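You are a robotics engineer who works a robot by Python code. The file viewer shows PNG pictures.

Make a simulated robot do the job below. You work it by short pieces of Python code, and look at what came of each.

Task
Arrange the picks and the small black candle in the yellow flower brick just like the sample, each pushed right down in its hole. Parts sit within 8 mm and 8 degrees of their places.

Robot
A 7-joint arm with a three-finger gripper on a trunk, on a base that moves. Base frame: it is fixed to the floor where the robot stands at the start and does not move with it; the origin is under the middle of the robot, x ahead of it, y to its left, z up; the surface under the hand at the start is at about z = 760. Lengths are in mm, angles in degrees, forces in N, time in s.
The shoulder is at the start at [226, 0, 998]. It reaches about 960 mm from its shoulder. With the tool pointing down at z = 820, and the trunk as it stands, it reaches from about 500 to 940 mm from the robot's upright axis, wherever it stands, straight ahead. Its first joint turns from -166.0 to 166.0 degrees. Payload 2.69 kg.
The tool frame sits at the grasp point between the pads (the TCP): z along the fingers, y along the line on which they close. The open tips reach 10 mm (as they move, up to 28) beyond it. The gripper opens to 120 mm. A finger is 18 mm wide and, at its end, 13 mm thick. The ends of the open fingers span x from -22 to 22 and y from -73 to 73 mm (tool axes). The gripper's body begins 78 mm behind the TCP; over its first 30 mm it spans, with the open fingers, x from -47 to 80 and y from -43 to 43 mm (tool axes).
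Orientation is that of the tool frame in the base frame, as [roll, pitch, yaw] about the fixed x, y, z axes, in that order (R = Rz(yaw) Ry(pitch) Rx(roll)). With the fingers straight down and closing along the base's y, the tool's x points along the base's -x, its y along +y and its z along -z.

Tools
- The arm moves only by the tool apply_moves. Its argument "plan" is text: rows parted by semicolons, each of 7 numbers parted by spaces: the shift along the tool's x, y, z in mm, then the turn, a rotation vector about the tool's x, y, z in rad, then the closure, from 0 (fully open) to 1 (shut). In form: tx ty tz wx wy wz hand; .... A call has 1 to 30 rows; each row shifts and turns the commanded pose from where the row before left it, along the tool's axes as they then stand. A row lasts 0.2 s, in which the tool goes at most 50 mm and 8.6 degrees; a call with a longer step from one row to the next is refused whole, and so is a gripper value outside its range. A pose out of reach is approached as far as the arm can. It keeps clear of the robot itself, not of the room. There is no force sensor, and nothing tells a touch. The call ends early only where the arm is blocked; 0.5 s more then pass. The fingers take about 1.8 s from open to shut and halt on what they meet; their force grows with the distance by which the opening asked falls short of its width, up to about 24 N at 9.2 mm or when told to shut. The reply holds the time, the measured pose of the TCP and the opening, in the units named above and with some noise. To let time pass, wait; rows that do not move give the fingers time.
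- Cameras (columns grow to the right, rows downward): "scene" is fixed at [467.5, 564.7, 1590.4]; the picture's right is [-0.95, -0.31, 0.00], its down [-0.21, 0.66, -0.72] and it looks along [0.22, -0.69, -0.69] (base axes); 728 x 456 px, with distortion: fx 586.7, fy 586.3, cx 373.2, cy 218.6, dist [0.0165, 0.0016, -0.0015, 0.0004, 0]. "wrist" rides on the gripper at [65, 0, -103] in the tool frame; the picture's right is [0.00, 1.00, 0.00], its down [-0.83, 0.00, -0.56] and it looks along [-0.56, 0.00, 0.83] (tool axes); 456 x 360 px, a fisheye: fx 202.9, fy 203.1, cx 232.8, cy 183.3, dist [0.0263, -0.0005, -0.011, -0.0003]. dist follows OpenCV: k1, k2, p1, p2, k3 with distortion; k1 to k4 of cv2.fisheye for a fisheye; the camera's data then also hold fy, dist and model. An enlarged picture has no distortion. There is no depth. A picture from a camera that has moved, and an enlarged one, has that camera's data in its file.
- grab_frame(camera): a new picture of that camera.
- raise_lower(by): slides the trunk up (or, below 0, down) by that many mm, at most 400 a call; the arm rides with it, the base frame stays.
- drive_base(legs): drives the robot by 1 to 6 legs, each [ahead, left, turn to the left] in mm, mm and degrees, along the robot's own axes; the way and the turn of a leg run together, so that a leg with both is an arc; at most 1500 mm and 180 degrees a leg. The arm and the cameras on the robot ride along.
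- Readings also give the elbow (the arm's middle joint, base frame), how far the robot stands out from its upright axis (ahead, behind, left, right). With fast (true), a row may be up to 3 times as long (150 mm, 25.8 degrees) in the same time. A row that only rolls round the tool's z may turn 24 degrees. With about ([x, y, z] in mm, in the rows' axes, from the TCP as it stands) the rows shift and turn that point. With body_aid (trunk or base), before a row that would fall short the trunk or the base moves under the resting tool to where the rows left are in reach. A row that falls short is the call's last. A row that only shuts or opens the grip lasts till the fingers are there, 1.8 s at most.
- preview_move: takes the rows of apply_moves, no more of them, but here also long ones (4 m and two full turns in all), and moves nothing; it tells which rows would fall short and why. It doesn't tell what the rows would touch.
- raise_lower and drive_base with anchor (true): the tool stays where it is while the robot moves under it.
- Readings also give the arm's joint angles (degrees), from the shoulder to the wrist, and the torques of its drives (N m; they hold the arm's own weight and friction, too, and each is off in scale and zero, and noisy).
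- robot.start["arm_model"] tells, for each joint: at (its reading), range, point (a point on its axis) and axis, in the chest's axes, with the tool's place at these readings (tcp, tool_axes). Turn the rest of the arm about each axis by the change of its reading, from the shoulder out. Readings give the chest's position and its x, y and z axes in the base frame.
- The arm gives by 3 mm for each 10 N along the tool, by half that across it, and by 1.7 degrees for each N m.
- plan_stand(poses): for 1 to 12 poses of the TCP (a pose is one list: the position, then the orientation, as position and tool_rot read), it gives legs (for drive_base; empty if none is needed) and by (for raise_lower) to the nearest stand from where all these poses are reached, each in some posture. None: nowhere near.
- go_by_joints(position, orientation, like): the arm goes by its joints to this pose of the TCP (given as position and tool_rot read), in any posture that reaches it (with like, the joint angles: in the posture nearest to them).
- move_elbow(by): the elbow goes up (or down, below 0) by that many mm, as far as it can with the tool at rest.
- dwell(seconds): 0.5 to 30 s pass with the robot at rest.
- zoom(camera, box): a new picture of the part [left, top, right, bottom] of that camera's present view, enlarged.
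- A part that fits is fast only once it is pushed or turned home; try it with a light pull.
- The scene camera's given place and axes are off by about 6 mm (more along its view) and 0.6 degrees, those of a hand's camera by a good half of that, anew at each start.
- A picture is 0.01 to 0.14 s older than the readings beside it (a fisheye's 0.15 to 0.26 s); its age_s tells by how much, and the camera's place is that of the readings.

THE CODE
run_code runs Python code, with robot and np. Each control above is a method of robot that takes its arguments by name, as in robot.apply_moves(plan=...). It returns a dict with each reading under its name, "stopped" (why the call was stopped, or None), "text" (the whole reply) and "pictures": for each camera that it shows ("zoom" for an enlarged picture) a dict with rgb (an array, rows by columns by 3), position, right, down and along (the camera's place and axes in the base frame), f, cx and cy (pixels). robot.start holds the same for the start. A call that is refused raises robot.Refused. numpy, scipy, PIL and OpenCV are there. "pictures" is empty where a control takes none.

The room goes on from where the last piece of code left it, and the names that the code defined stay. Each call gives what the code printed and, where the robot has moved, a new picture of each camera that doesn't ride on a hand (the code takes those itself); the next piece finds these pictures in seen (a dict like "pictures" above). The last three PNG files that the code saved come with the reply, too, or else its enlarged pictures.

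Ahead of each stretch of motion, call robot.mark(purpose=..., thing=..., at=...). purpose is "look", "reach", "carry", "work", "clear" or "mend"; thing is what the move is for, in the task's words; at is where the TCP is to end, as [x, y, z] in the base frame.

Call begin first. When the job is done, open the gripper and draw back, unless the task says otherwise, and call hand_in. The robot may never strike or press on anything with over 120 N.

Request:
begin()

```text
The code runs in /workdir/runs/start0.
clock: 0.0
position: [569.4, -62.0, 1066.9]
tool_rot: [-180.0, 0.0, 180.0]
finger_gap: 119.8
joint angles: [-52.1, 110.9, 53.9, 111.5, 54.7, 112.4, 106.6]
joint torques: [-1.21, 11.49, -7.88, -3.17, 0.14, 0.23, 0.0]
elbow: [446.8, 242.6, 1145.1]
trunk travel left (down, up): [-575.0, 38.0]
robot x, y, heading: [-1.8, -2.7, 0.1]
stands out: [618.0, 306.0, 311.0, 306.0]
chest position: [124.9, 0.1, 998.6]
chest axes: [[1.0, 0.0, 0.0], [0.0, 1.0, 0.0], [0.0, 0.0, 1.0]]
at 0 s; pictures: scene
```

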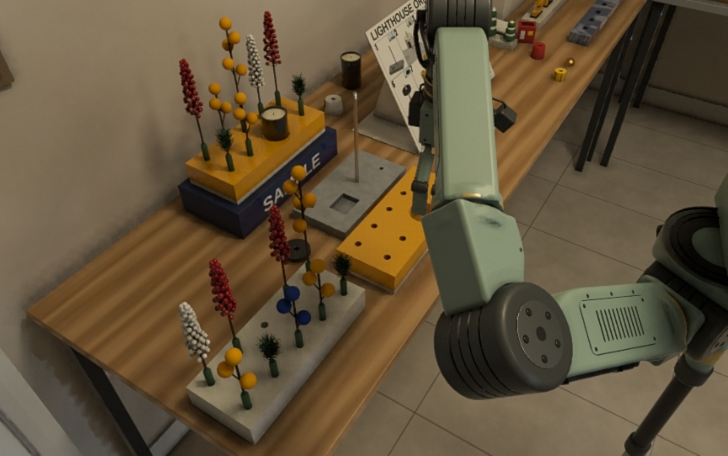

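```python
import pprint
from PIL import Image
print({k:v for k,v in robot.start.items() if k not in ('pictures',)})
print({k:(v if k!='rgb' else v.shape) for k,v in robot.start['pictures']['scene'].items()})
r=robot.grab_frame(camera='wrist')
print(r['text'])
p=r['pictures']['wrist']
print({k:(v if k!='rgb' else v.shape) for k,v in p.items()})
Image.fromarray(p['rgb']).resize((912,720),Image.LANCZOS).save('w0.png')
z=robot.zoom(camera='scene',box=[160,0,380,240])
print(z['text'])
Image.fromarray(z['pictures']['zoom']['rgb']).save('z1.png')
print({k:(v if k!='rgb' else v.shape) for k,v in z['pictures']['zoom'].items()})
z2=robot.zoom(camera='scene',box=[160,150,440,450])
Image.fromarray(z2['pictures']['zoom']['rgb']).save('z2.png')
```

```text
{'stopped': None, 'text': 'clock: 0.0\nposition: [569.4, -62.0, 1066.9]\ntool_rot: [-180.0, 0.0, 180.0]\nfinger_gap: 119.8\njoint angles: [-52.1, 110.9, 53.9, 111.5, 54.7, 112.4, 106.6]\njoint torques: [-1.21, 11.49, -7.88, -3.17, 0.14, 0.23, 0.0]\nelbow: [446.8, 242.6, 1145.1]\ntrunk travel left (down, up): [-575.0, 38.0]\nrobot x, y, heading: [-1.8, -2.7, 0.1]\nstands out: [618.0, 306.0, 311.0, 306.0]\nchest position: [124.9, 0.1, 998.6]\nchest axes: [[1.0, 0.0, 0.0], [0.0, 1.0, 0.0], [0.0, 0.0, 1.0]]', 'clock': 0.0, 'position': [569.4, -62.0, 1066.9], 'tool_rot': [-180.0, 0.0, 180.0], 'finger_gap': 119.8, 'joint angles': [-52.1, 110.9, 53.9, 111.5, 54.7, 112.4, 106.6], 'joint torques': [-1.21, 11.49, -7.88, -3.17, 0.14, 0.23, 0.0], 'elbow': [446.8, 242.6, 1145.1], 'trunk travel left (down, up)': [-575.0, 38.0], 'robot x, y, heading': [-1.8, -2.7, 0.1], 'stands out': [618.0, 306.0, 311.0, 306.0], 'chest position': [124.9, 0.1, 998.6], 'chest axes': [[1.0, 0.0, 0.0], [0.0, 1.0, 0.0], [0.0, 0.0, 1.0]], 'arm_model': {'at': [-52.13,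 110.92, 53.93, 111.5, 54.74, 112.36, 106.58], 'range': [[-164.0, 164.0], [-66.0, 124.0], [-147.0, 147.0], [2.0, 147.0], [-164.0, 164.0], [-115.0, 115.0], [-172.0, 172.0]], 'point': [[100.0, 0.0, 100.0], [100.0, 0.0, 0.0], [161.9, 79.6, 38.6], [324.4, 242.1, 148.0], [380.1, 155.6, 210.7], [444.6, -61.4, 303.9], [444.6, -61.4, 233.9]], 'axis': [[0.0, 0.0, -1.0], [0.7894, -0.6139, 0.0], [0.5734, 0.7373, 0.3571], [0.642, -0.1337, -0.7549], [0.2633, -0.8863, 0.3809], [0.9586, 0.2848, 0.0001], [0.0002, -0.0004, -1.0]], 'slides': [False, False, False, False, False, False, False], 'tcp': [444.6, -61.5, 68.5], 'tool_axes': [[-1.0, 0.0006, -0.0002], [0.0006, 1.0, -0.0004], [0.0002, -0.0004, -1.0]]}}
{'position': array([ 467.5,  564.7, 1590.4]), 'right': array([-0.9507, -0.31  ,  0.    ]), 'down': array([-0.2136,  0.6551, -0.7247]), 'along': array([ 0.2247, -0.689 , -0.6891]), 'f': 586.7, 'cx': 373.2, 'cy': 218.6, 'fy': 586.3, 'dist': array([ 0.0165,  0.0016, -0.0015,  0.0004,  0.    ]), 'model': 'radial', 'age_s': 0.097, 'rgb': (456, 728, 3)}
taken
{'position': array([ 507.6,  -61.5, 1169.6]), 'right': array([-0.0031,  1.    , -0.0025]), 'down': array([0.8313, 0.0041, 0.5558]), 'along': array([ 5.558e-01, -3.000e-04, -8.313e-01]), 'f': 202.9, 'cx': 232.8, 'cy': 183.3, 'fy': 203.1, 'dist': array([ 0.0263, -0.0005, -0.011 , -0.0003]), 'model': 'fisheye', 'age_s': 0.164, 'rgb': (360, 456, 3)}
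1.89 times; it has an f, cx and cy of its own
{'position': array([ 467.5,  564.7, 1590.4]), 'right': array([-0.9507, -0.31  ,  0.    ]), 'down': array([-0.2136,  0.6551, -0.7247]), 'along': array([ 0.2247, -0.689 , -0.6891]), 'f': 1111.3, 'cx': 559.0, 'cy': 412.6, 'age_s': 0.097, 'rgb': (453, 728, 3)}
at 0 s; pictures: w0.png, z1.png, z2.png
```

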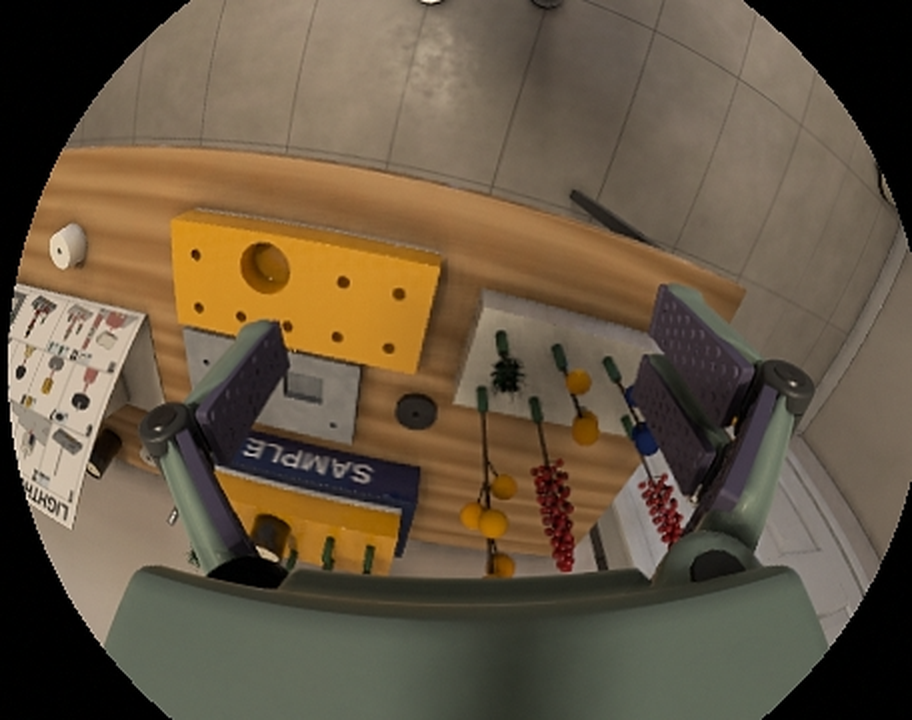

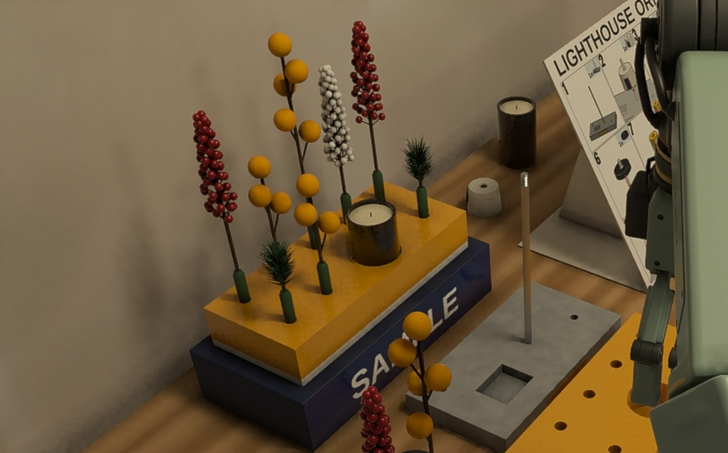

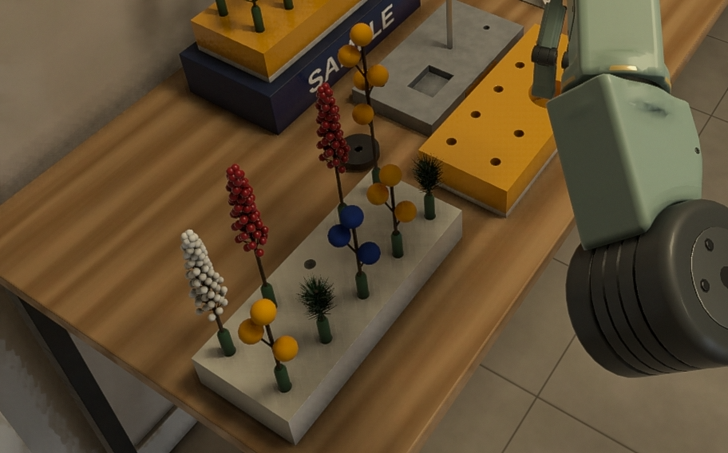

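```python
S0=robot.start['pictures']['scene']
W0=p
def zs(box,name,cam='scene'):
    z=robot.zoom(camera=cam,box=box)
    q=z['pictures']['zoom']
    Image.fromarray(q['rgb']).save(name)
    print(z['text'],q['rgb'].shape,q['f'],q['cx'],q['cy'])
    return q
za=zs([170,0,330,110],'za.png')
zb=zs([175,90,335,200],'zb.png')
zc=zs([270,30,410,140],'zc.png')
```

```text
4.14 times; it has an f, cx and cy of its own (453, 728, 3) 2426.2 872.1 900.8
4.12 times; it has an f, cx and cy of its own (453, 728, 3) 2418.8 850.4 529.5
4.14 times; it has an f, cx and cy of its own (453, 728, 3) 2428.0 501.0 778.4
at 0 s; pictures: za.png, zb.png, zc.png
```

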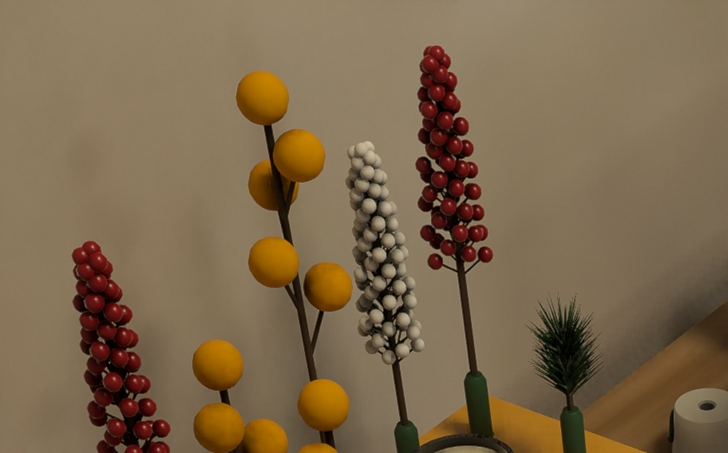

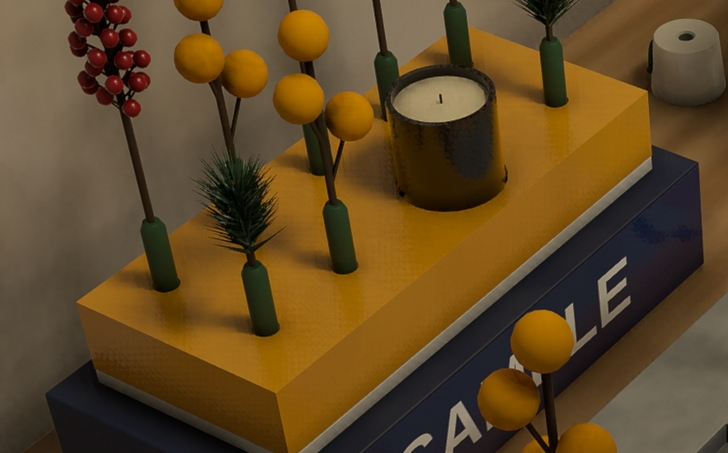

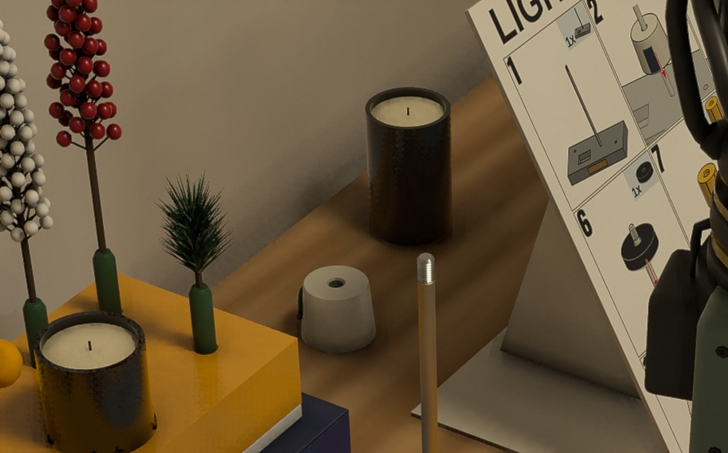

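```python
zd=zs([165,250,325,450],'zd.png')
ze=zs([250,155,410,355],'ze.png')
zf=zs([470,0,650,130],'zf.png')
```

```text
2.27 times; it has an f, cx and cy of its own (453, 728, 3) 1330.4 654.1 -71.4
2.27 times; it has an f, cx and cy of its own (453, 728, 3) 1329.2 461.8 144.0
3.50 times; it has an f, cx and cy of its own (453, 728, 3) 2052.0 -286.3 761.3
at 0 s; pictures: zd.png, ze.png, zf.png
```

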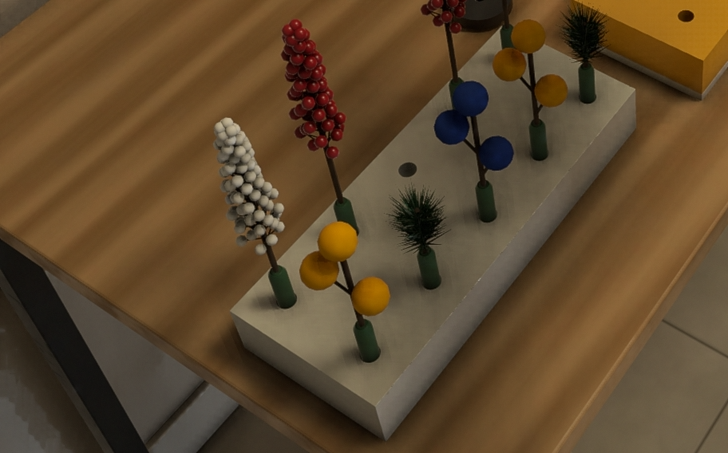

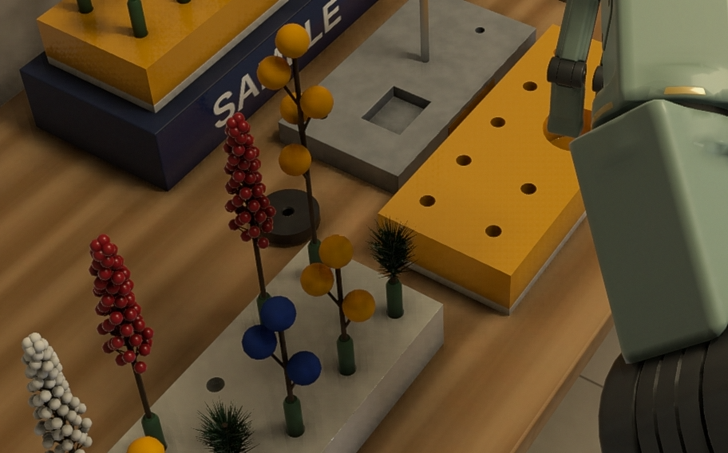

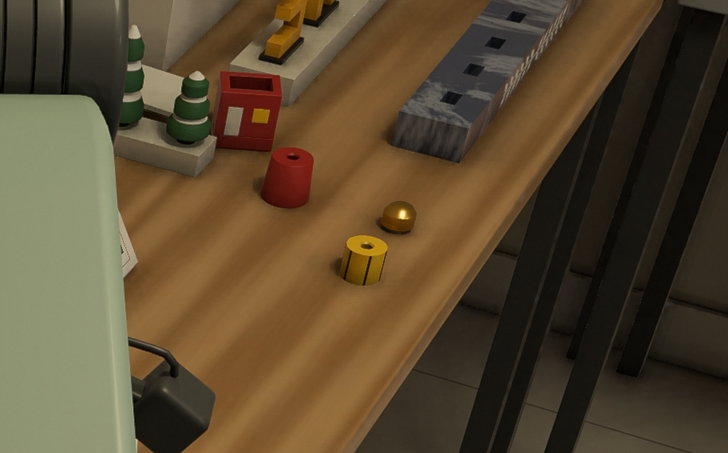

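```python
wa=zs([75,90,235,200],'wa.png','wrist')
wb=zs([215,130,355,300],'wb.png','wrist')
wc=zs([20,170,220,300],'wc.png','wrist')
```

```text
2.09 times; it has an f, cx and cy of its own (456, 456, 3) 424.5 451.0 339.4
2.15 times; it has an f, cx and cy of its own (456, 456, 3) 436.3 79.9 132.5
1.00 times; it has an f, cx and cy of its own (456, 456, 3) 202.7 434.5 21.2
at 0 s; pictures: wa.png, wb.png, wc.png
```

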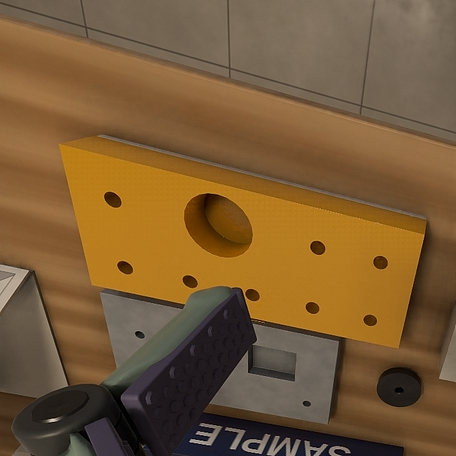

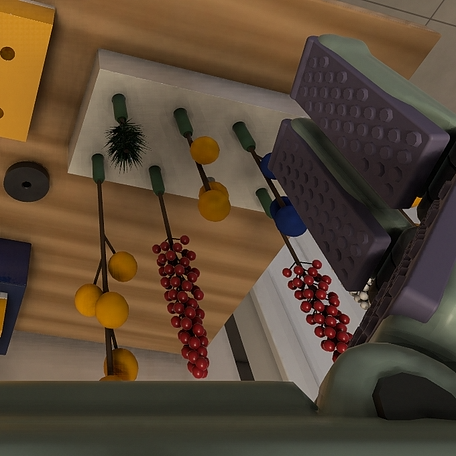

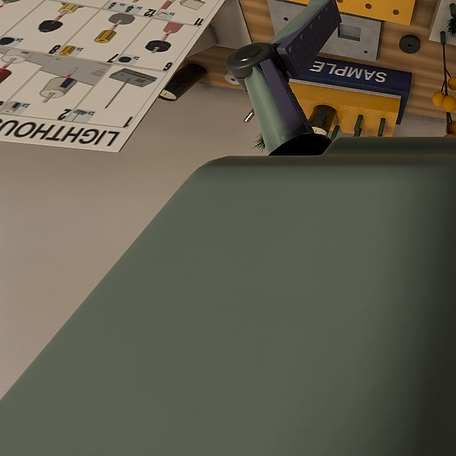

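```python
import cv2
from scipy.spatial.transform import Rotation as Rot
from scipy.optimize import least_squares
np.set_printoptions(precision=1,suppress=True,linewidth=160)
def camR(c):
    R=np.array([c['right'],c['down'],c['along']],float).T
    U,_,Vt=np.linalg.svd(R); return U@Vt
def ray(c,u,v):
    m=c.get('model',None); fy=c.get('fy',c['f'])
    K=np.array([[c['f'],0,c['cx']],[0,fy,c['cy']],[0,0,1.]])
    if m=='fisheye':
        xd=(u-c['cx'])/c['f']; yd=(v-c['cy'])/fy; td=np.hypot(xd,yd); k=c['dist']; t=td
        for _ in range(30):
            f=t*(1+k[0]*t**2+k[1]*t**4+k[2]*t**6+k[3]*t**8)-td
            df=1+3*k[0]*t**2+5*k[1]*t**4+7*k[2]*t**6+9*k[3]*t**8
            t-=f/df
        d=np.array([np.sin(t)*xd/max(td,1e-9),np.sin(t)*yd/max(td,1e-9),np.cos(t)])
    elif m=='radial':
        x=cv2.undistortPoints(np.array([[[u,v]]],float),K,np.array(c['dist'],float))[0,0]; d=np.array([x[0],x[1],1])
    else:
        d=np.array([(u-c['cx'])/c['f'],(v-c['cy'])/fy,1])
    d=camR(c)@d
    return np.array(c['position'],float),d/np.linalg.norm(d)
def proj(c,P):
    P=np.atleast_2d(np.array(P,float)); X=(P-np.array(c['position']))@camR(c)
    m=c.get('model',None); fy=c.get('fy',c['f'])
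    if m=='fisheye':
        r=np.hypot(X[:,0],X[:,1]); t=np.arctan2(r,X[:,2]); k=c['dist']
        td=t*(1+k[0]*t**2+k[1]*t**4+k[2]*t**6+k[3]*t**8); x=td*X[:,0]/np.maximum(r,1e-9); y=td*X[:,1]/np.maximum(r,1e-9)
    else:
        x=X[:,0]/X[:,2]; y=X[:,1]/X[:,2]
        if m=='radial':
            k1,k2,p1,p2,k3=c['dist']; r2=x*x+y*y; s=1+k1*r2+k2*r2**2+k3*r2**3
            x,y=x*s+2*p1*x*y+p2*(r2+2*x*x), y*s+p1*(r2+2*y*y)+2*p2*x*y
    out=np.stack([c['f']*x+c['cx'],fy*y+c['cy']],1)
    return out[0] if len(out)==1 else out
def onz(c,u,v,z):
    o,d=ray(c,u,v); return o+d*(z-o[2])/d[2]
def tri(*obs):
    A=np.zeros((3,3));b=np.zeros(3);rs=[ray(*o) for o in obs]
    for o,d in rs:
        M=np.eye(3)-np.outer(d,d);A+=M;b+=M@o
    P=np.linalg.solve(A,b)
    return P,[round(float(np.linalg.norm(np.cross(P-o,d))),1) for o,d in rs]
for n,a,b in [('B0',(427,201),(370,320)),('B1',(463,160),(312,308)),('B2',(497,122),(252,295)),('B3',(530,86),(190,281)),('F0',(493,231),(380,262)),('F1',(528,188),(317.5,247)),('cornerBL',(378,216),(401,347)),('cornerFL',(511,277),(425,232)),('cornerBR',(555,25),(92,286))]:
    print(n,tri((ze,*a),(wa,*b)))
print('disc',tri((ze,288,212),(wa,399,390)))
print('grey hole',tri((ze,480,30),(wa,139,335)))
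print('stock corners',tri((ze,444,305),(wb,98,68)),tri((ze,310,240),(wb,68,172)))
```

```text
B0 (array([ 727.2, -142.6,  809.1]), [1.2, 1.2])
B1 (array([ 714.4, -198.3,  808. ]), [1.2, 1.2])
B2 (array([ 701.6, -254.6,  805.8]), [1.3, 1.3])
B3 (array([ 687.6, -310.5,  804.6]), [1.4, 1.4])
F0 (array([ 665.6, -127. ,  809.7]), [1.6, 1.6])
F1 (array([ 652. , -181.7,  809.6]), [2.0, 2.0])
cornerBL (array([ 759. , -113.7,  810. ]), [1.1, 1.1])
cornerFL (array([637.7, -85.1, 809.9]), [2.1, 2.1])
cornerBR (array([ 690.7, -403.4,  805.7]), [0.7, 0.7])
disc (array([ 846.3, -124.9,  775.3]), [0.7, 0.7])
grey hole (array([ 765.5, -406.6,  777.7]), [0.1, 0.1])
stock corners (array([680.1, -45.5, 807. ]), [0.7, 0.7]) (array([802. , -74.6, 807.3]), [1.3, 1.3])
at 0 s; pictures: none, as the robot has not moved
```

```python
ang=np.radians(-13.2)
A=np.array([np.cos(ang),np.sin(ang),0]);B=np.array([-np.sin(ang),np.cos(ang),0]);Z=np.array([0,0,1.])
def T(P): P=np.array(P,float); return np.array([P@A,P@B,P[2]])
def Ti(a,b,z): return a*A+b*B+z*Z
def height(c,u,v,P):
    o,d=ray(c,u,v); t=((P[:2]-o[:2])@d[:2])/(d[:2]@d[:2]); Q=o+t*d; return Q[2],np.linalg.norm(Q[:2]-P[:2])
print('brick')
for n,a in [('B0',(427,201)),('B1',(463,160)),('B2',(497,122)),('B3',(530,86)),('F0',(493,231)),('F1',(528,188)),('cBL',(378,216)),('cFL',(511,277)),('cBR',(555,25))]:
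    print(n,T(onz(ze,*a,807)))
for n,a in [('B0',(370,320)),('B1',(312,308)),('B2',(252,295)),('B3',(190,281)),('B4',(125,267)),('F0',(380,262)),('F1',(317.5,247)),('C',(218,225)),('F4',(112.5,199.5)),('cFR',(60,144)),('cBR',(92,286))]:
    print('w',n,T(onz(wa,*a,807)))
print('stock')
for n,c,base,top,tip in [('white',zd,(286,301),(277,268),(225,119)),('red1',zd,(348,229),(341,199),(293,20)),('y3a',zd,(370,355),(361,320),(337,222)),('pine1',zd,(431,283),(426,249),(415,188)),('blue',zd,(487,215),(483,182),(470,82)),('y3b',zd,(540,154),(537,121),(528,20)),('pine2',zd,(587,97),(586,65),(583,6)),('empty',zd,(407.5,169.5),(407.5,169.5),(407.5,169.5))]:
    P=onz(c,*base,807); print(n,P,T(P),height(c,*top,P),height(c,*tip,P))
for q in [(231,311),(382,404),(636,89)]: print('corner',T(onz(zd,*q,807)))
print('bottom',height(zd,387,440,onz(zd,382,404,807)), height(ze,509,314,onz(ze,511,277,807)))
print('y5',tri((ze,314,241),(wb,97,180)), tri((ze,295,160),(wb,122,266)))
print('candle', T(onz(zc,411,226,760)), onz(zc,411,226,760), height(zc,408,108,onz(zc,411,226,760)))
z1=z['pictures']['zoom']
print('pin', T(onz(ze,425,59,778)), height(zc,426,255,onz(ze,425,59,778)))
print('sample box bottom',T(onz(z1,313,452,760)),T(onz(ze,168,190,760)),height(ze,155,135,onz(ze,168,190,760)))
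```

```text
brick
B0 [743.   24.9 807. ]
B1 [742.7 -31.5 807. ]
B2 [742.  -87.4 807. ]
B3 [ 740.7 -144.   807. ]
F0 [680.   25.7 807. ]
F1 [679.6 -31.  807. ]
cBL [767.9  59.7 807. ]
cFL [643.7  60.2 807. ]
cBR [ 763.2 -232.8  807. ]
w B0 [740.5  27.3 807. ]
w B1 [740.  -29.8 807. ]
w B2 [738.9 -86.7 807. ]
w B3 [ 737.2 -143.3  807. ]
w B4 [ 736.2 -200.4  807. ]
w F0 [676.5  28.2 807. ]
w F1 [675.2 -28.4 807. ]
w C [ 674.9 -114.1  807. ]
w F4 [ 672.7 -199.3  807. ]
w cFR [ 636. -231.  807.]
w cBR [ 764.4 -234.5  807. ]
stock
white [843.4 195.9 807. ] [776.3 383.4 807. ] (np.float64(845.5152357856254), np.float64(1.609065167788054)) (np.float64(997.6892534666285), np.float64(2.1191250825847034))
red1 [830.6 133.1 807. ] [778.2 319.3 807. ] (np.float64(841.9826052906765), np.float64(0.8468847638324374)) (np.float64(1019.3701422140948), np.float64(1.7385394567297605))
y3a [773.  213.7 807. ] [703.7 384.5 807. ] (np.float64(849.3878134536777), np.float64(0.6948721337216618)) (np.float64(953.6882599975168), np.float64(3.0344911804860333))
pine1 [758.1 154.  807. ] [702.9 323.  807. ] (np.float64(846.9860564739256), np.float64(1.3974803486711729)) (np.float64(913.3937705405142), np.float64(2.510286038364928))
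blue [743.9  92.8 807. ] [703.  260.2 807. ] (np.float64(845.559979104804), np.float64(0.6324108365513464)) (np.float64(950.1712385479667), np.float64(1.810500511939343))
y3b [728.1  32.6 807. ] [701.4 198.  807. ] (np.float64(845.268024420057), np.float64(0.1457337183377611)) (np.float64(950.387116833283), np.float64(0.6633541746674938))
pine2 [713.9 -27.7 807. ] [701.4 136.1 807. ] (np.float64(843.8480973388764), np.float64(0.5461775323406668)) (np.float64(907.1886093789643), np.float64(0.6743852809389451))
empty [813.4  74.9 807. ] [774.9 258.6 807. ] (np.float64(807.0000000000001), np.float64(5.684341886080802e-14)) (np.float64(807.0000000000001), np.float64(5.684341886080802e-14))
corner [802.1 407.6 807. ]
corner [675.9 406.3 807. ]
corner [673.9 110.3 807. ]
bottom (np.float64(761.1670206127062), np.float64(3.319750365809176)) (np.float64(761.987998305053), np.float64(0.44713050777342683))
y5 (array([783.2, -45.3, 842.9]), [1.5, 1.5]) (array([782.8, -28.6, 945.3]), [0.4, 0.4])
candle [1101.  -506.7  760. ] [ 956.2 -744.7  760. ] (np.float64(844.1401235890249), np.float64(0.26457189643263684))
pin [ 860.4 -155.9  778. ] (np.float64(997.4541428158442), np.float64(0.6247205512383273))
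sample box bottom [968.2  94.5 760. ] [968.8  93.3 760. ] (np.float64(826.2049059616315), np.float64(0.8385764751371377))
at 0 s; pictures: none, as the robot has not moved
```

```python
zg=zs([200,75,290,175],'zg.png')
zh=zs([265,235,355,335],'zh.png')
wd=zs([225,160,315,290],'wd.png','wrist')
```

```text
4.54 times; it has an f, cx and cy of its own (453, 728, 3) 2665.2 945.5 651.0
4.53 times; it has an f, cx and cy of its own (453, 728, 3) 2656.2 650.2 -74.3
3.07 times; it has an f, cx and cy of its own (456, 456, 3) 623.8 94.3 75.3
at 0 s; pictures: zg.png, zh.png, wd.png
```

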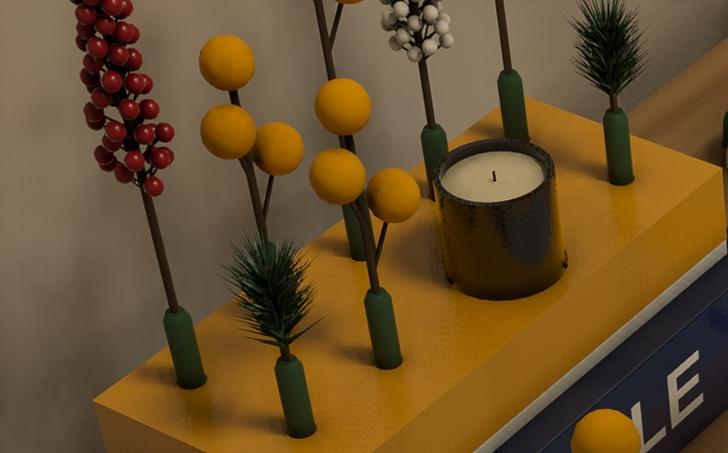

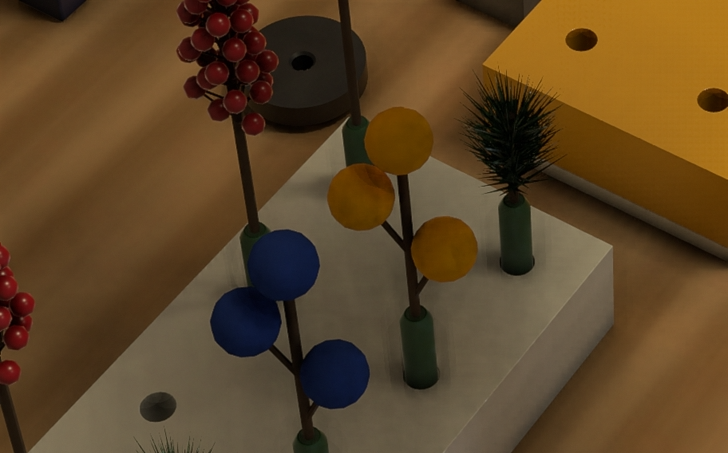

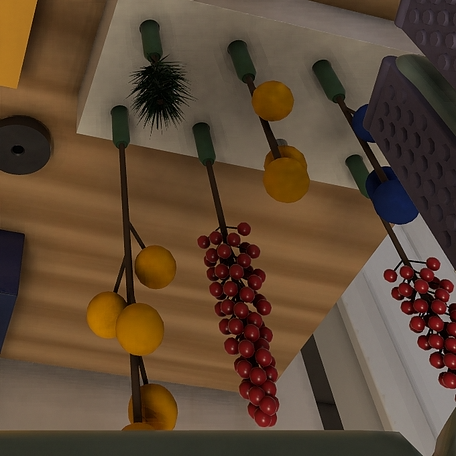

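```python
base=tri((zh,421,377),(wd,238,47)); print('y3b base',T(base[0]),base[1])
top=tri((zh,399,141),(wd,286,180)); print('top',T(top[0]),top[1])
L=tri((zh,361,197),(wd,285,165)); print('L',T(L[0])-T(top[0]),L[1])
R=tri((zh,445,249),(wd,272.5,101)); print('R',T(R[0])-T(top[0]),R[1])
print('ball d',68/zh['f']*((top[0]-zh['position'])@zh['along']))
print('sleeve d',33/zh['f']*((base[0]-zh['position'])@zh['along']), 'hole d',37/zh['f']*((base[0]-zh['position'])@zh['along']),'stem',11/zh['f']*((base[0]-zh['position'])@zh['along']))
print('y5')
b5=tri((zh,355,121),(wd,121,147)); print(T(b5[0]),b5[1])
for a,b in [((295,160),(156,267)),((291,108),(109,315)),((317,102),(140,329)),((274,72),(152,408))]:
    q=tri((ze,*a),(wd,*b)); print(T(q[0])-T(b5[0]),q[1],q[0][2])
# sample
c0=onz(ze,168,190,760); 
zt=873
for n,q in [('B0',(191,381)),('F0',(301,430)),('F1',(388,361)),('B2',(358,255)),('B4',(516,136)),('F4',(620,180))]:
    print(n,T(onz(zg,*q,zt)))
F1=onz(zg,388,361,zt)
print(height(zg,343,106,F1))
dz=top[0][2]-807
print('top',T(onz(zg,343,106,zt+dz))-T(F1))
tp=onz(zg,343,106,zt+dz)
print('L',T(onz(zg,337,176,zt+L[0][2]-807))-T(tp),'R',T(onz(zg,393,195,zt+R[0][2]-807))-T(tp))
print('swap L',T(onz(zg,337,176,zt+R[0][2]-807))-T(tp),'R',T(onz(zg,393,195,zt+L[0][2]-807))-T(tp))
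cc=onz(zg,508,268,zt); print('candle',T(cc),height(zg,493,173,cc),122/zg['f']*((cc+50*Z-zg['position'])@zg['along']))
cd=onz(zc,411,226,760); print(86/zc['f']*((cd+84*Z-zc['position'])@zc['along']))
```

```text
y3b base [699.4 200.1 808.8] [1.1, 1.1]
top [699.4 200.3 937.2] [0.5, 0.5]
L [ 10.   10.2 -24.3] [0.8, 0.8]
R [-14.5  -1.3 -47.7] [0.6, 0.6]
ball d 22.35370266308887
sleeve d 11.94808407388556 hole d 13.396336688901993 stem 3.9826946912951873
y5
[772.1 136.5 845.5] [0.3, 0.3]
[ -4.1  15.1 100.6] [0.4, 0.4] 946.1415321370432
[ 13.4  -7.5 122.8] [1.0, 1.0] 968.3229726743871
[-16.2  -0.2 148.6] [0.3, 0.3] 994.0992617093412
[  8.6  10.8 171.5] [0.8, 0.8] 1017.0674748653519
B0 [1088.6   36.3  873. ]
F0 [1024.7   37.4  873. ]
F1 [1024.3  -19.5  873. ]
B2 [1088.3  -74.7  873. ]
B4 [1087.9 -192.4  873. ]
F4 [1021.4 -187.7  873. ]
(np.float64(1002.8893507716812), np.float64(0.38130887614470077))
top [ -0.6   0.1 130.2]
L [ -3.9  14.1 -24.3] R [ -7.1 -12.5 -47.7]
swap L [ 22.6 -11.2 -47.7] R [-32.5  12.9 -24.3]
candle [1022.6 -102.6  873. ] (np.float64(924.6475970280717), np.float64(0.8557555643072128)) 54.567722625840574
54.0630046805045
at 0 s; pictures: none, as the robot has not moved
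```

```python
q=tri((zc,467,11),(wc,120,152)); print('card TL',T(q[0]),q[1])
print('card foot corner',T(onz(zc,411,414,762)),T(onz(zc,503,333,762)))
print('white part',T(onz(zc,339,333,760)), height(zc,337,284,onz(zc,339,333,760)))
print('table back edge',T(onz(zc,215,285,760)),T(onz(zc,365,175,760)),T(onz(zc,490,75,760)),T(onz(S0,28,313,760)))
print('table front edge',T(onz(S0,325,455,760)),T(onz(S0,440,297,760)),T(onz(S0,640,10,760)), 'left',T(onz(S0,250,455,760)))
print('card BL',T(onz(W0,148/2,315/2,765)),T(onz(W0,17/2,285/2,765)),T(onz(W0,163/2,405/2,762)))
print('white2',T(onz(W0,72/2,243/2,775)))
print('card right',T(onz(zf,135,268,765)))
B2s=onz(zg,358,255,873)
print('y5 sample top',height(za,262,97,B2s))
for n,q,h in [('1',(327,287),946),('2',(274,262),968.3),('3',(272,184),994),('4',(298,155),1017)]:
    d=T(onz(za,*q,h+66))-T(B2s); print(n,d,np.degrees(np.arctan2(d[1],d[0])))
print(height(ze,292,40,b5[0]))
r=robot.preview_move(plan='0 0 50 0 0 0 0; 0 0 0 0 0 3.1 0; 0 0 0 0 1.1 0 0')
print(r)
wf=zs([0,100,110,280],'wf.png','wrist')
zi=zs([390,0,530,230],'zi.png')
```

```text
card TL [ 942.1 -326.5 1025.6] [1.5, 1.5]
card foot corner [ 984.9 -326.5  762. ] [ 983.1 -427.8  762. ]
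white part [1070.9 -378.1  760. ] (np.float64(794.8181338745384), np.float64(0.390792274981991))
table back edge [1168.3 -382.7  760. ] [1162.9 -545.6  760. ] [1164.3 -708.8  760. ] [1170.5  428.7  760. ]
table front edge [582.  369.1 760. ] [570.2  22.9 760. ] [  549.1 -1377.6   760. ] left [674.4 425.  760. ]
card BL [ 790.3 -322.8  765. ] [ 787.7 -685.1  765. ] [ 958.6 -336.5  762. ]
white2 [ 692.5 -457.7  775. ]
card right [ 785.6 -734.4  765. ]
y5 sample top (np.float64(1109.273292147414), np.float64(2.6197817723237327))
1 [ -8.9 -14.3 139. ] -121.79417317828545
2 [ -2.1   9.5 161.3] 102.56799154809252
3 [ 11.9 -11.5 187. ] -44.05985165200942
4 [-13.2  -6.3 210. ] -154.6515641541026
(np.float64(1041.3386245652346), np.float64(0.4035986572309989))
{'stopped': None, 'text': 'would fall short: row 2, 3 (row 2: joint 6, 7 at its end (1 is at the shoulder); short by 1.0 mm and 106.0 degrees; the last pose is in reach with the trunk moved by -100.0 mm; with body_aid the robot looks for a place from which the rows are in reach)', 'would fall short': 'row 2, 3 (row 2: joint 6, 7 at its end (1 is at the shoulder); short by 1.0 mm and 106.0 degrees; the last pose is in reach with the trunk moved by -100.0 mm; with body_aid the robot looks for a place from which the rows are in reach)', 'pictures': {}}
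0.52 times; it has an f, cx and cy of its own (456, 456, 3) 106.3 227.8 227.8
1.98 times; it has an f, cx and cy of its own (453, 728, 3) 1160.2 192.5 430.7
at 0 s; pictures: scene, wf.png, zi.png
```

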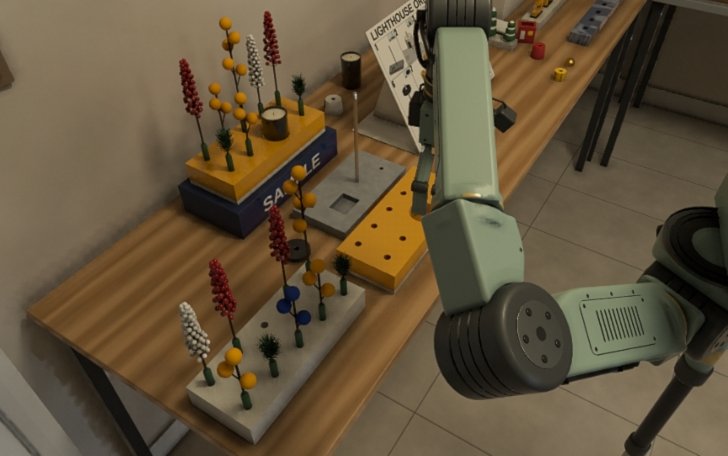

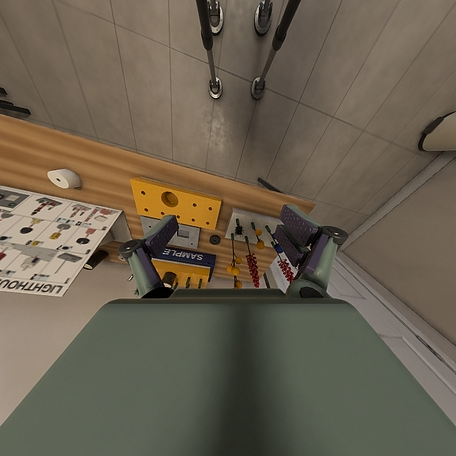

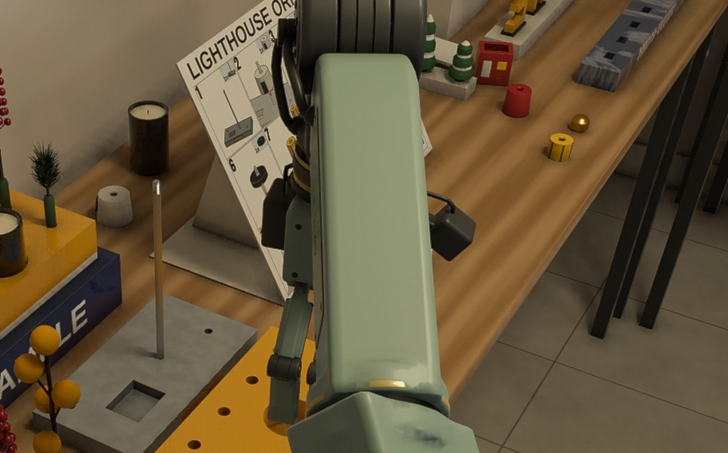

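```python
zj=zs([170,295,290,420],'zj.png')
zk=zs([190,195,320,320],'zk.png')
zl=zs([265,160,345,270],'zl.png')
def az(c,top,pts,zt):
    tp=onz(c,*top,zt)
    for q,dz in pts:
        d=T(onz(c,*q,zt+dz))-T(tp); print(d,round(np.hypot(d[0],d[1]),1),round(np.degrees(np.arctan2(d[1],d[0]))))
for n,c,t,l,r_,zt in [('y3a',zd,(337.5,241),(319,270),(371,296.5),937),('blue',zh,(283.5,265),(246,322),(334.5,374),937),('y3b',zh,(399,141),(361,197),(445,249),937),('sF1',zg,(343,106),(337,176),(393,195),1003),('sB1',zg,(227,62),(228,131),(278,148),1003)]:
    print(n); az(c,t,[(l,-24.3),(r_,-47.7)],zt)
```

```text
3.63 times; it has an f, cx and cy of its own (453, 728, 3) 2129.2 882.8 -277.6
3.62 times; it has an f, cx and cy of its own (453, 728, 3) 2126.4 791.8 85.5
4.12 times; it has an f, cx and cy of its own (453, 728, 3) 2418.8 645.1 241.3
y3a
[ 10.1  10.5 -24.3] 14.6 46
[-15.   -0.9 -47.7] 15.0 -177
blue
[ 10.1  10.3 -24.3] 14.4 46
[-14.2  -1.  -47.7] 14.3 -176
y3b
[ 10.3  10.1 -24.3] 14.4 44
[-14.4  -1.3 -47.7] 14.4 -175
sF1
[ -4.   14.1 -24.3] 14.7 106
[ -7.1 -12.4 -47.7] 14.3 -120
sB1
[ -6.4  13.  -24.3] 14.4 116
[ -5.1 -13.6 -47.7] 14.5 -111
at 0 s; pictures: zj.png, zk.png, zl.png
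```

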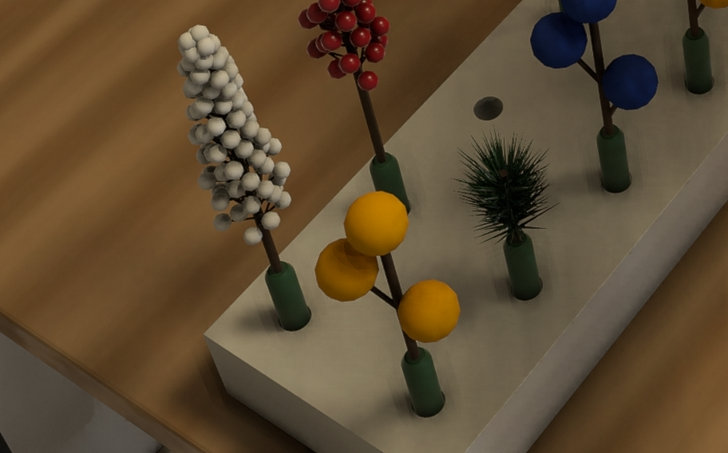

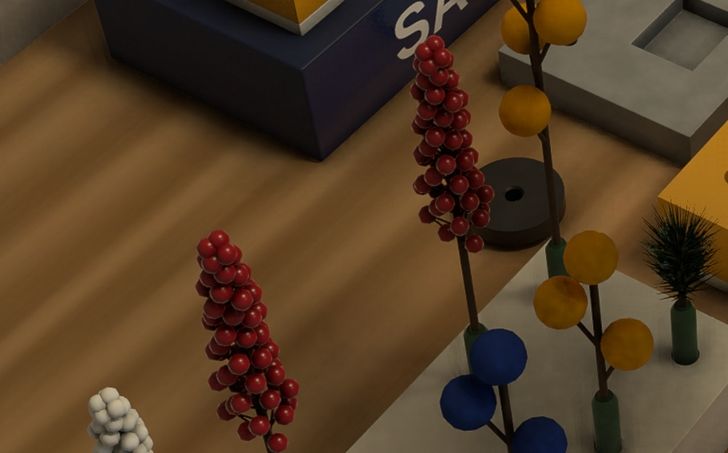

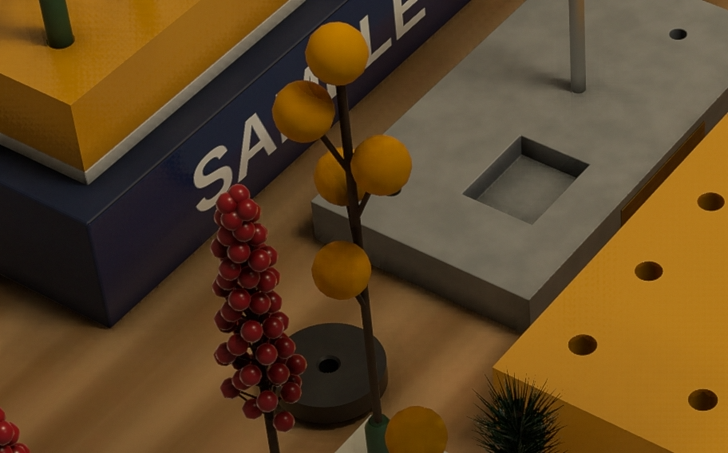

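```python
def toolR(rpy): return Rot.from_euler('xyz',rpy,degrees=True).as_matrix()
R0=toolR(robot.start['tool_rot']);P0=np.array(robot.start['position'])
def totool(c,u,v,x,R=R0,P=P0):
    o,d=ray(c,u,v); o=R.T@(o-P); d=R.T@d; return o+d*(x-o[0])/d[0]
print('cam in tool',R0.T@(W0['position']-P0), R0.T@camR(W0))
for n,q,x in [('pivot1',(163,430),12),('tip1 in',(277,322),9),('tip1 out',(248,324),9),('pad1 base',(200,412),9),('prox1 out',(205,565),9),('prox1 in',(255,550),9),('knuckle1',(250,575),12),('pivot2',(790,385),25),('tip2 in',(665,286),22),('tip2 out',(697,292),22),('pad2 base',(750,372),22),('prox2 out',(765,535),22),('knuckle2',(718,570),25),('tip3',(645,357),-4)]:
    print(n,totool(W0,q[0]/2,q[1]/2,x))
am=robot.start['arm_model']
AX=np.array(am['axis']);AX/=np.linalg.norm(AX,axis=1)[:,None];PT=np.array(am['point']);Q0=np.array(am['at']);LIM=np.array(am['range'])
TCP0=np.array(am['tcp']);TR0=np.array(am['tool_axes']).T
def rodr(a,t):
    K=np.array([[0,-a[2],a[1]],[a[2],0,-a[0]],[-a[1],a[0],0]]); return np.eye(3)+np.sin(t)*K+(1-np.cos(t))*K@K
def fk(q):
    R=np.eye(3);t=np.zeros(3);pts=[];axs=[]
    for i in range(7):
        pts.append(R@PT[i]+t);axs.append(R@AX[i])
        Ri=rodr(AX[i],np.radians(q[i]-Q0[i])); t=t+R@(PT[i]-Ri@PT[i]); R=R@Ri
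    return R@TCP0+t,R@TR0,np.array(pts),np.array(axs)
for q in [Q0,[0,0,0,0,0,0,0],[0,90,0,0,0,0,0],[0,90,0,90,0,0,0]]:
    p_,R_,pts,axs=fk(np.array(q,float)); print(q,p_);print(np.round(R_,2).tolist());print(np.hstack([pts,axs]))
```

```text
cam in tool [  61.8    0.5 -102.7] [[ 0.  -0.8 -0.6]
 [ 1.   0.  -0. ]
 [ 0.  -0.6  0.8]]
pivot1 [ 12.  -63.  -52.6]
tip1 in [  9.  -57.1   0.3]
tip1 out [  9.  -67.3  -0.4]
pad1 base [  9.  -59.8 -42.7]
prox1 out [  9.  -39.4 -78.8]
prox1 in [  9.  -31.7 -74.5]
knuckle1 [ 12.  -29.2 -80.2]
pivot2 [ 25.   62.3 -53.5]
tip2 in [22.  57.8 -1. ]
tip2 out [22.  67.4 -3.9]
pad2 base [ 22.   58.9 -44.7]
prox2 out [ 22.   38.8 -81.5]
knuckle2 [ 25.   27.3 -86.2]
tip3 [-4.  58.5  1.7]
[-52.1 110.9  53.9 111.5  54.7 112.4 106.6] [444.6 -61.5  68.5]
[[-1.0, 0.0, 0.0], [0.0, 1.0, -0.0], [-0.0, -0.0, -1.0]]
[[100.    0.  100.    0.    0.   -1. ]
 [100.    0.    0.    0.8  -0.6   0. ]
 [161.9  79.6  38.6   0.6   0.7   0.4]
 [324.4 242.1 148.    0.6  -0.1  -0.8]
 [380.1 155.6 210.7   0.3  -0.9   0.4]
 [444.6 -61.4 303.9   1.    0.3   0. ]
 [444.6 -61.4 233.9   0.   -0.   -1. ]]
[0, 0, 0, 0, 0, 0, 0] [ 100.2   -0.1 -955.5]
[[-1.0, -0.0, 0.0], [-0.0, 1.0, 0.0], [-0.0, 0.0, -1.0]]
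[[ 100.     0.   100.     0.     0.    -1. ]
 [ 100.     0.     0.    -0.    -1.     0. ]
 [ 100.1    0.  -108.     0.    -0.    -1. ]
 [ 135.3   -0.  -360.     0.    -1.     0. ]
 [ 100.1   -0.  -475.3    0.    -0.    -1. ]
 [ 100.2   -0.1 -720.1    0.    -1.     0. ]
 [ 100.2   -0.1 -790.1    0.     0.    -1. ]]
[0, 90, 0, 0, 0, 0, 0] [1055.5   -0.1    0.2]
[[0.0, 0.0, 1.0], [-0.0, 1.0, -0.0], [-1.0, -0.0, 0.0]]
[[100.    0.  100.    0.    0.   -1. ]
 [100.    0.    0.   -0.   -1.    0. ]
 [208.   -0.    0.1   1.   -0.    0. ]
 [460.   -0.   35.3  -0.   -1.    0. ]
 [575.3  -0.    0.1   1.   -0.    0. ]
 [820.1  -0.1   0.2  -0.   -1.    0. ]
 [890.1  -0.1   0.2   1.   -0.    0. ]]
[0, 90, 0, 90, 0, 0, 0] [495.2   0.  630.8]
[[1.0, 0.0, -0.0], [-0.0, 1.0, 0.0], [0.0, -0.0, 1.0]]
[[100.    0.  100.    0.    0.   -1. ]
 [100.    0.    0.   -0.   -1.    0. ]
 [208.   -0.    0.1   1.   -0.    0. ]
 [460.   -0.   35.3  -0.   -1.    0. ]
 [495.3  -0.  150.5  -0.    0.    1. ]
 [495.2   0.  395.4  -0.   -1.    0. ]
 [495.1   0.  465.4  -0.    0.    1. ]]
at 0 s; pictures: none, as the robot has not moved
```

```python
wg=zs([290,60,456,300],'wg.png','wrist')
wh=zs([100,0,360,130],'wh.png','wrist')
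for q in [(885,205),(830,365),(790,420),(835,600),(572,195),(597,545)]:
    print(q,T(onz(W0,q[0]/2,q[1]/2,0)))
for q in [(578,170),(590,160),(604,165),(637,107),(720,120),(650,105),(635,450)]:
    print(q,T(onz(S0,*q,0)))
zm=zs([500,150,728,456],'zm.png')
```

```text
0.52 times; it has an f, cx and cy of its own (456, 456, 3) 106.3 227.8 227.8
1.00 times; it has an f, cx and cy of its own (456, 456, 3) 203.1 235.7 417.7
(885, 205) [  85.8 1732.8    0. ]
(830, 365) [ 863.2 1891.3    0. ]
(790, 420) [1204.6 1864.2    0. ]
(835, 600) [4244.5 6989.7    0. ]
(572, 195) [621.7 394.4   0. ]
(597, 545) [2274.1 1235.5    0. ]
(578, 170) [  599.2 -1488.4     0. ]
(590, 160) [  575.6 -1583.9     0. ]
(604, 165) [  513.7 -1580.1     0. ]
(637, 107) [  502.7 -2117.7     0. ]
(720, 120) [  141.8 -2202.4     0. ]
(650, 105) [  452.8 -2168.1     0. ]
(635, 450) [  91.3 -352.9    0. ]
1.48 times; it has an f, cx and cy of its own (453, 728, 3) 870.3 159.5 101.4
at 0 s; pictures: wg.png, wh.png, zm.png
```

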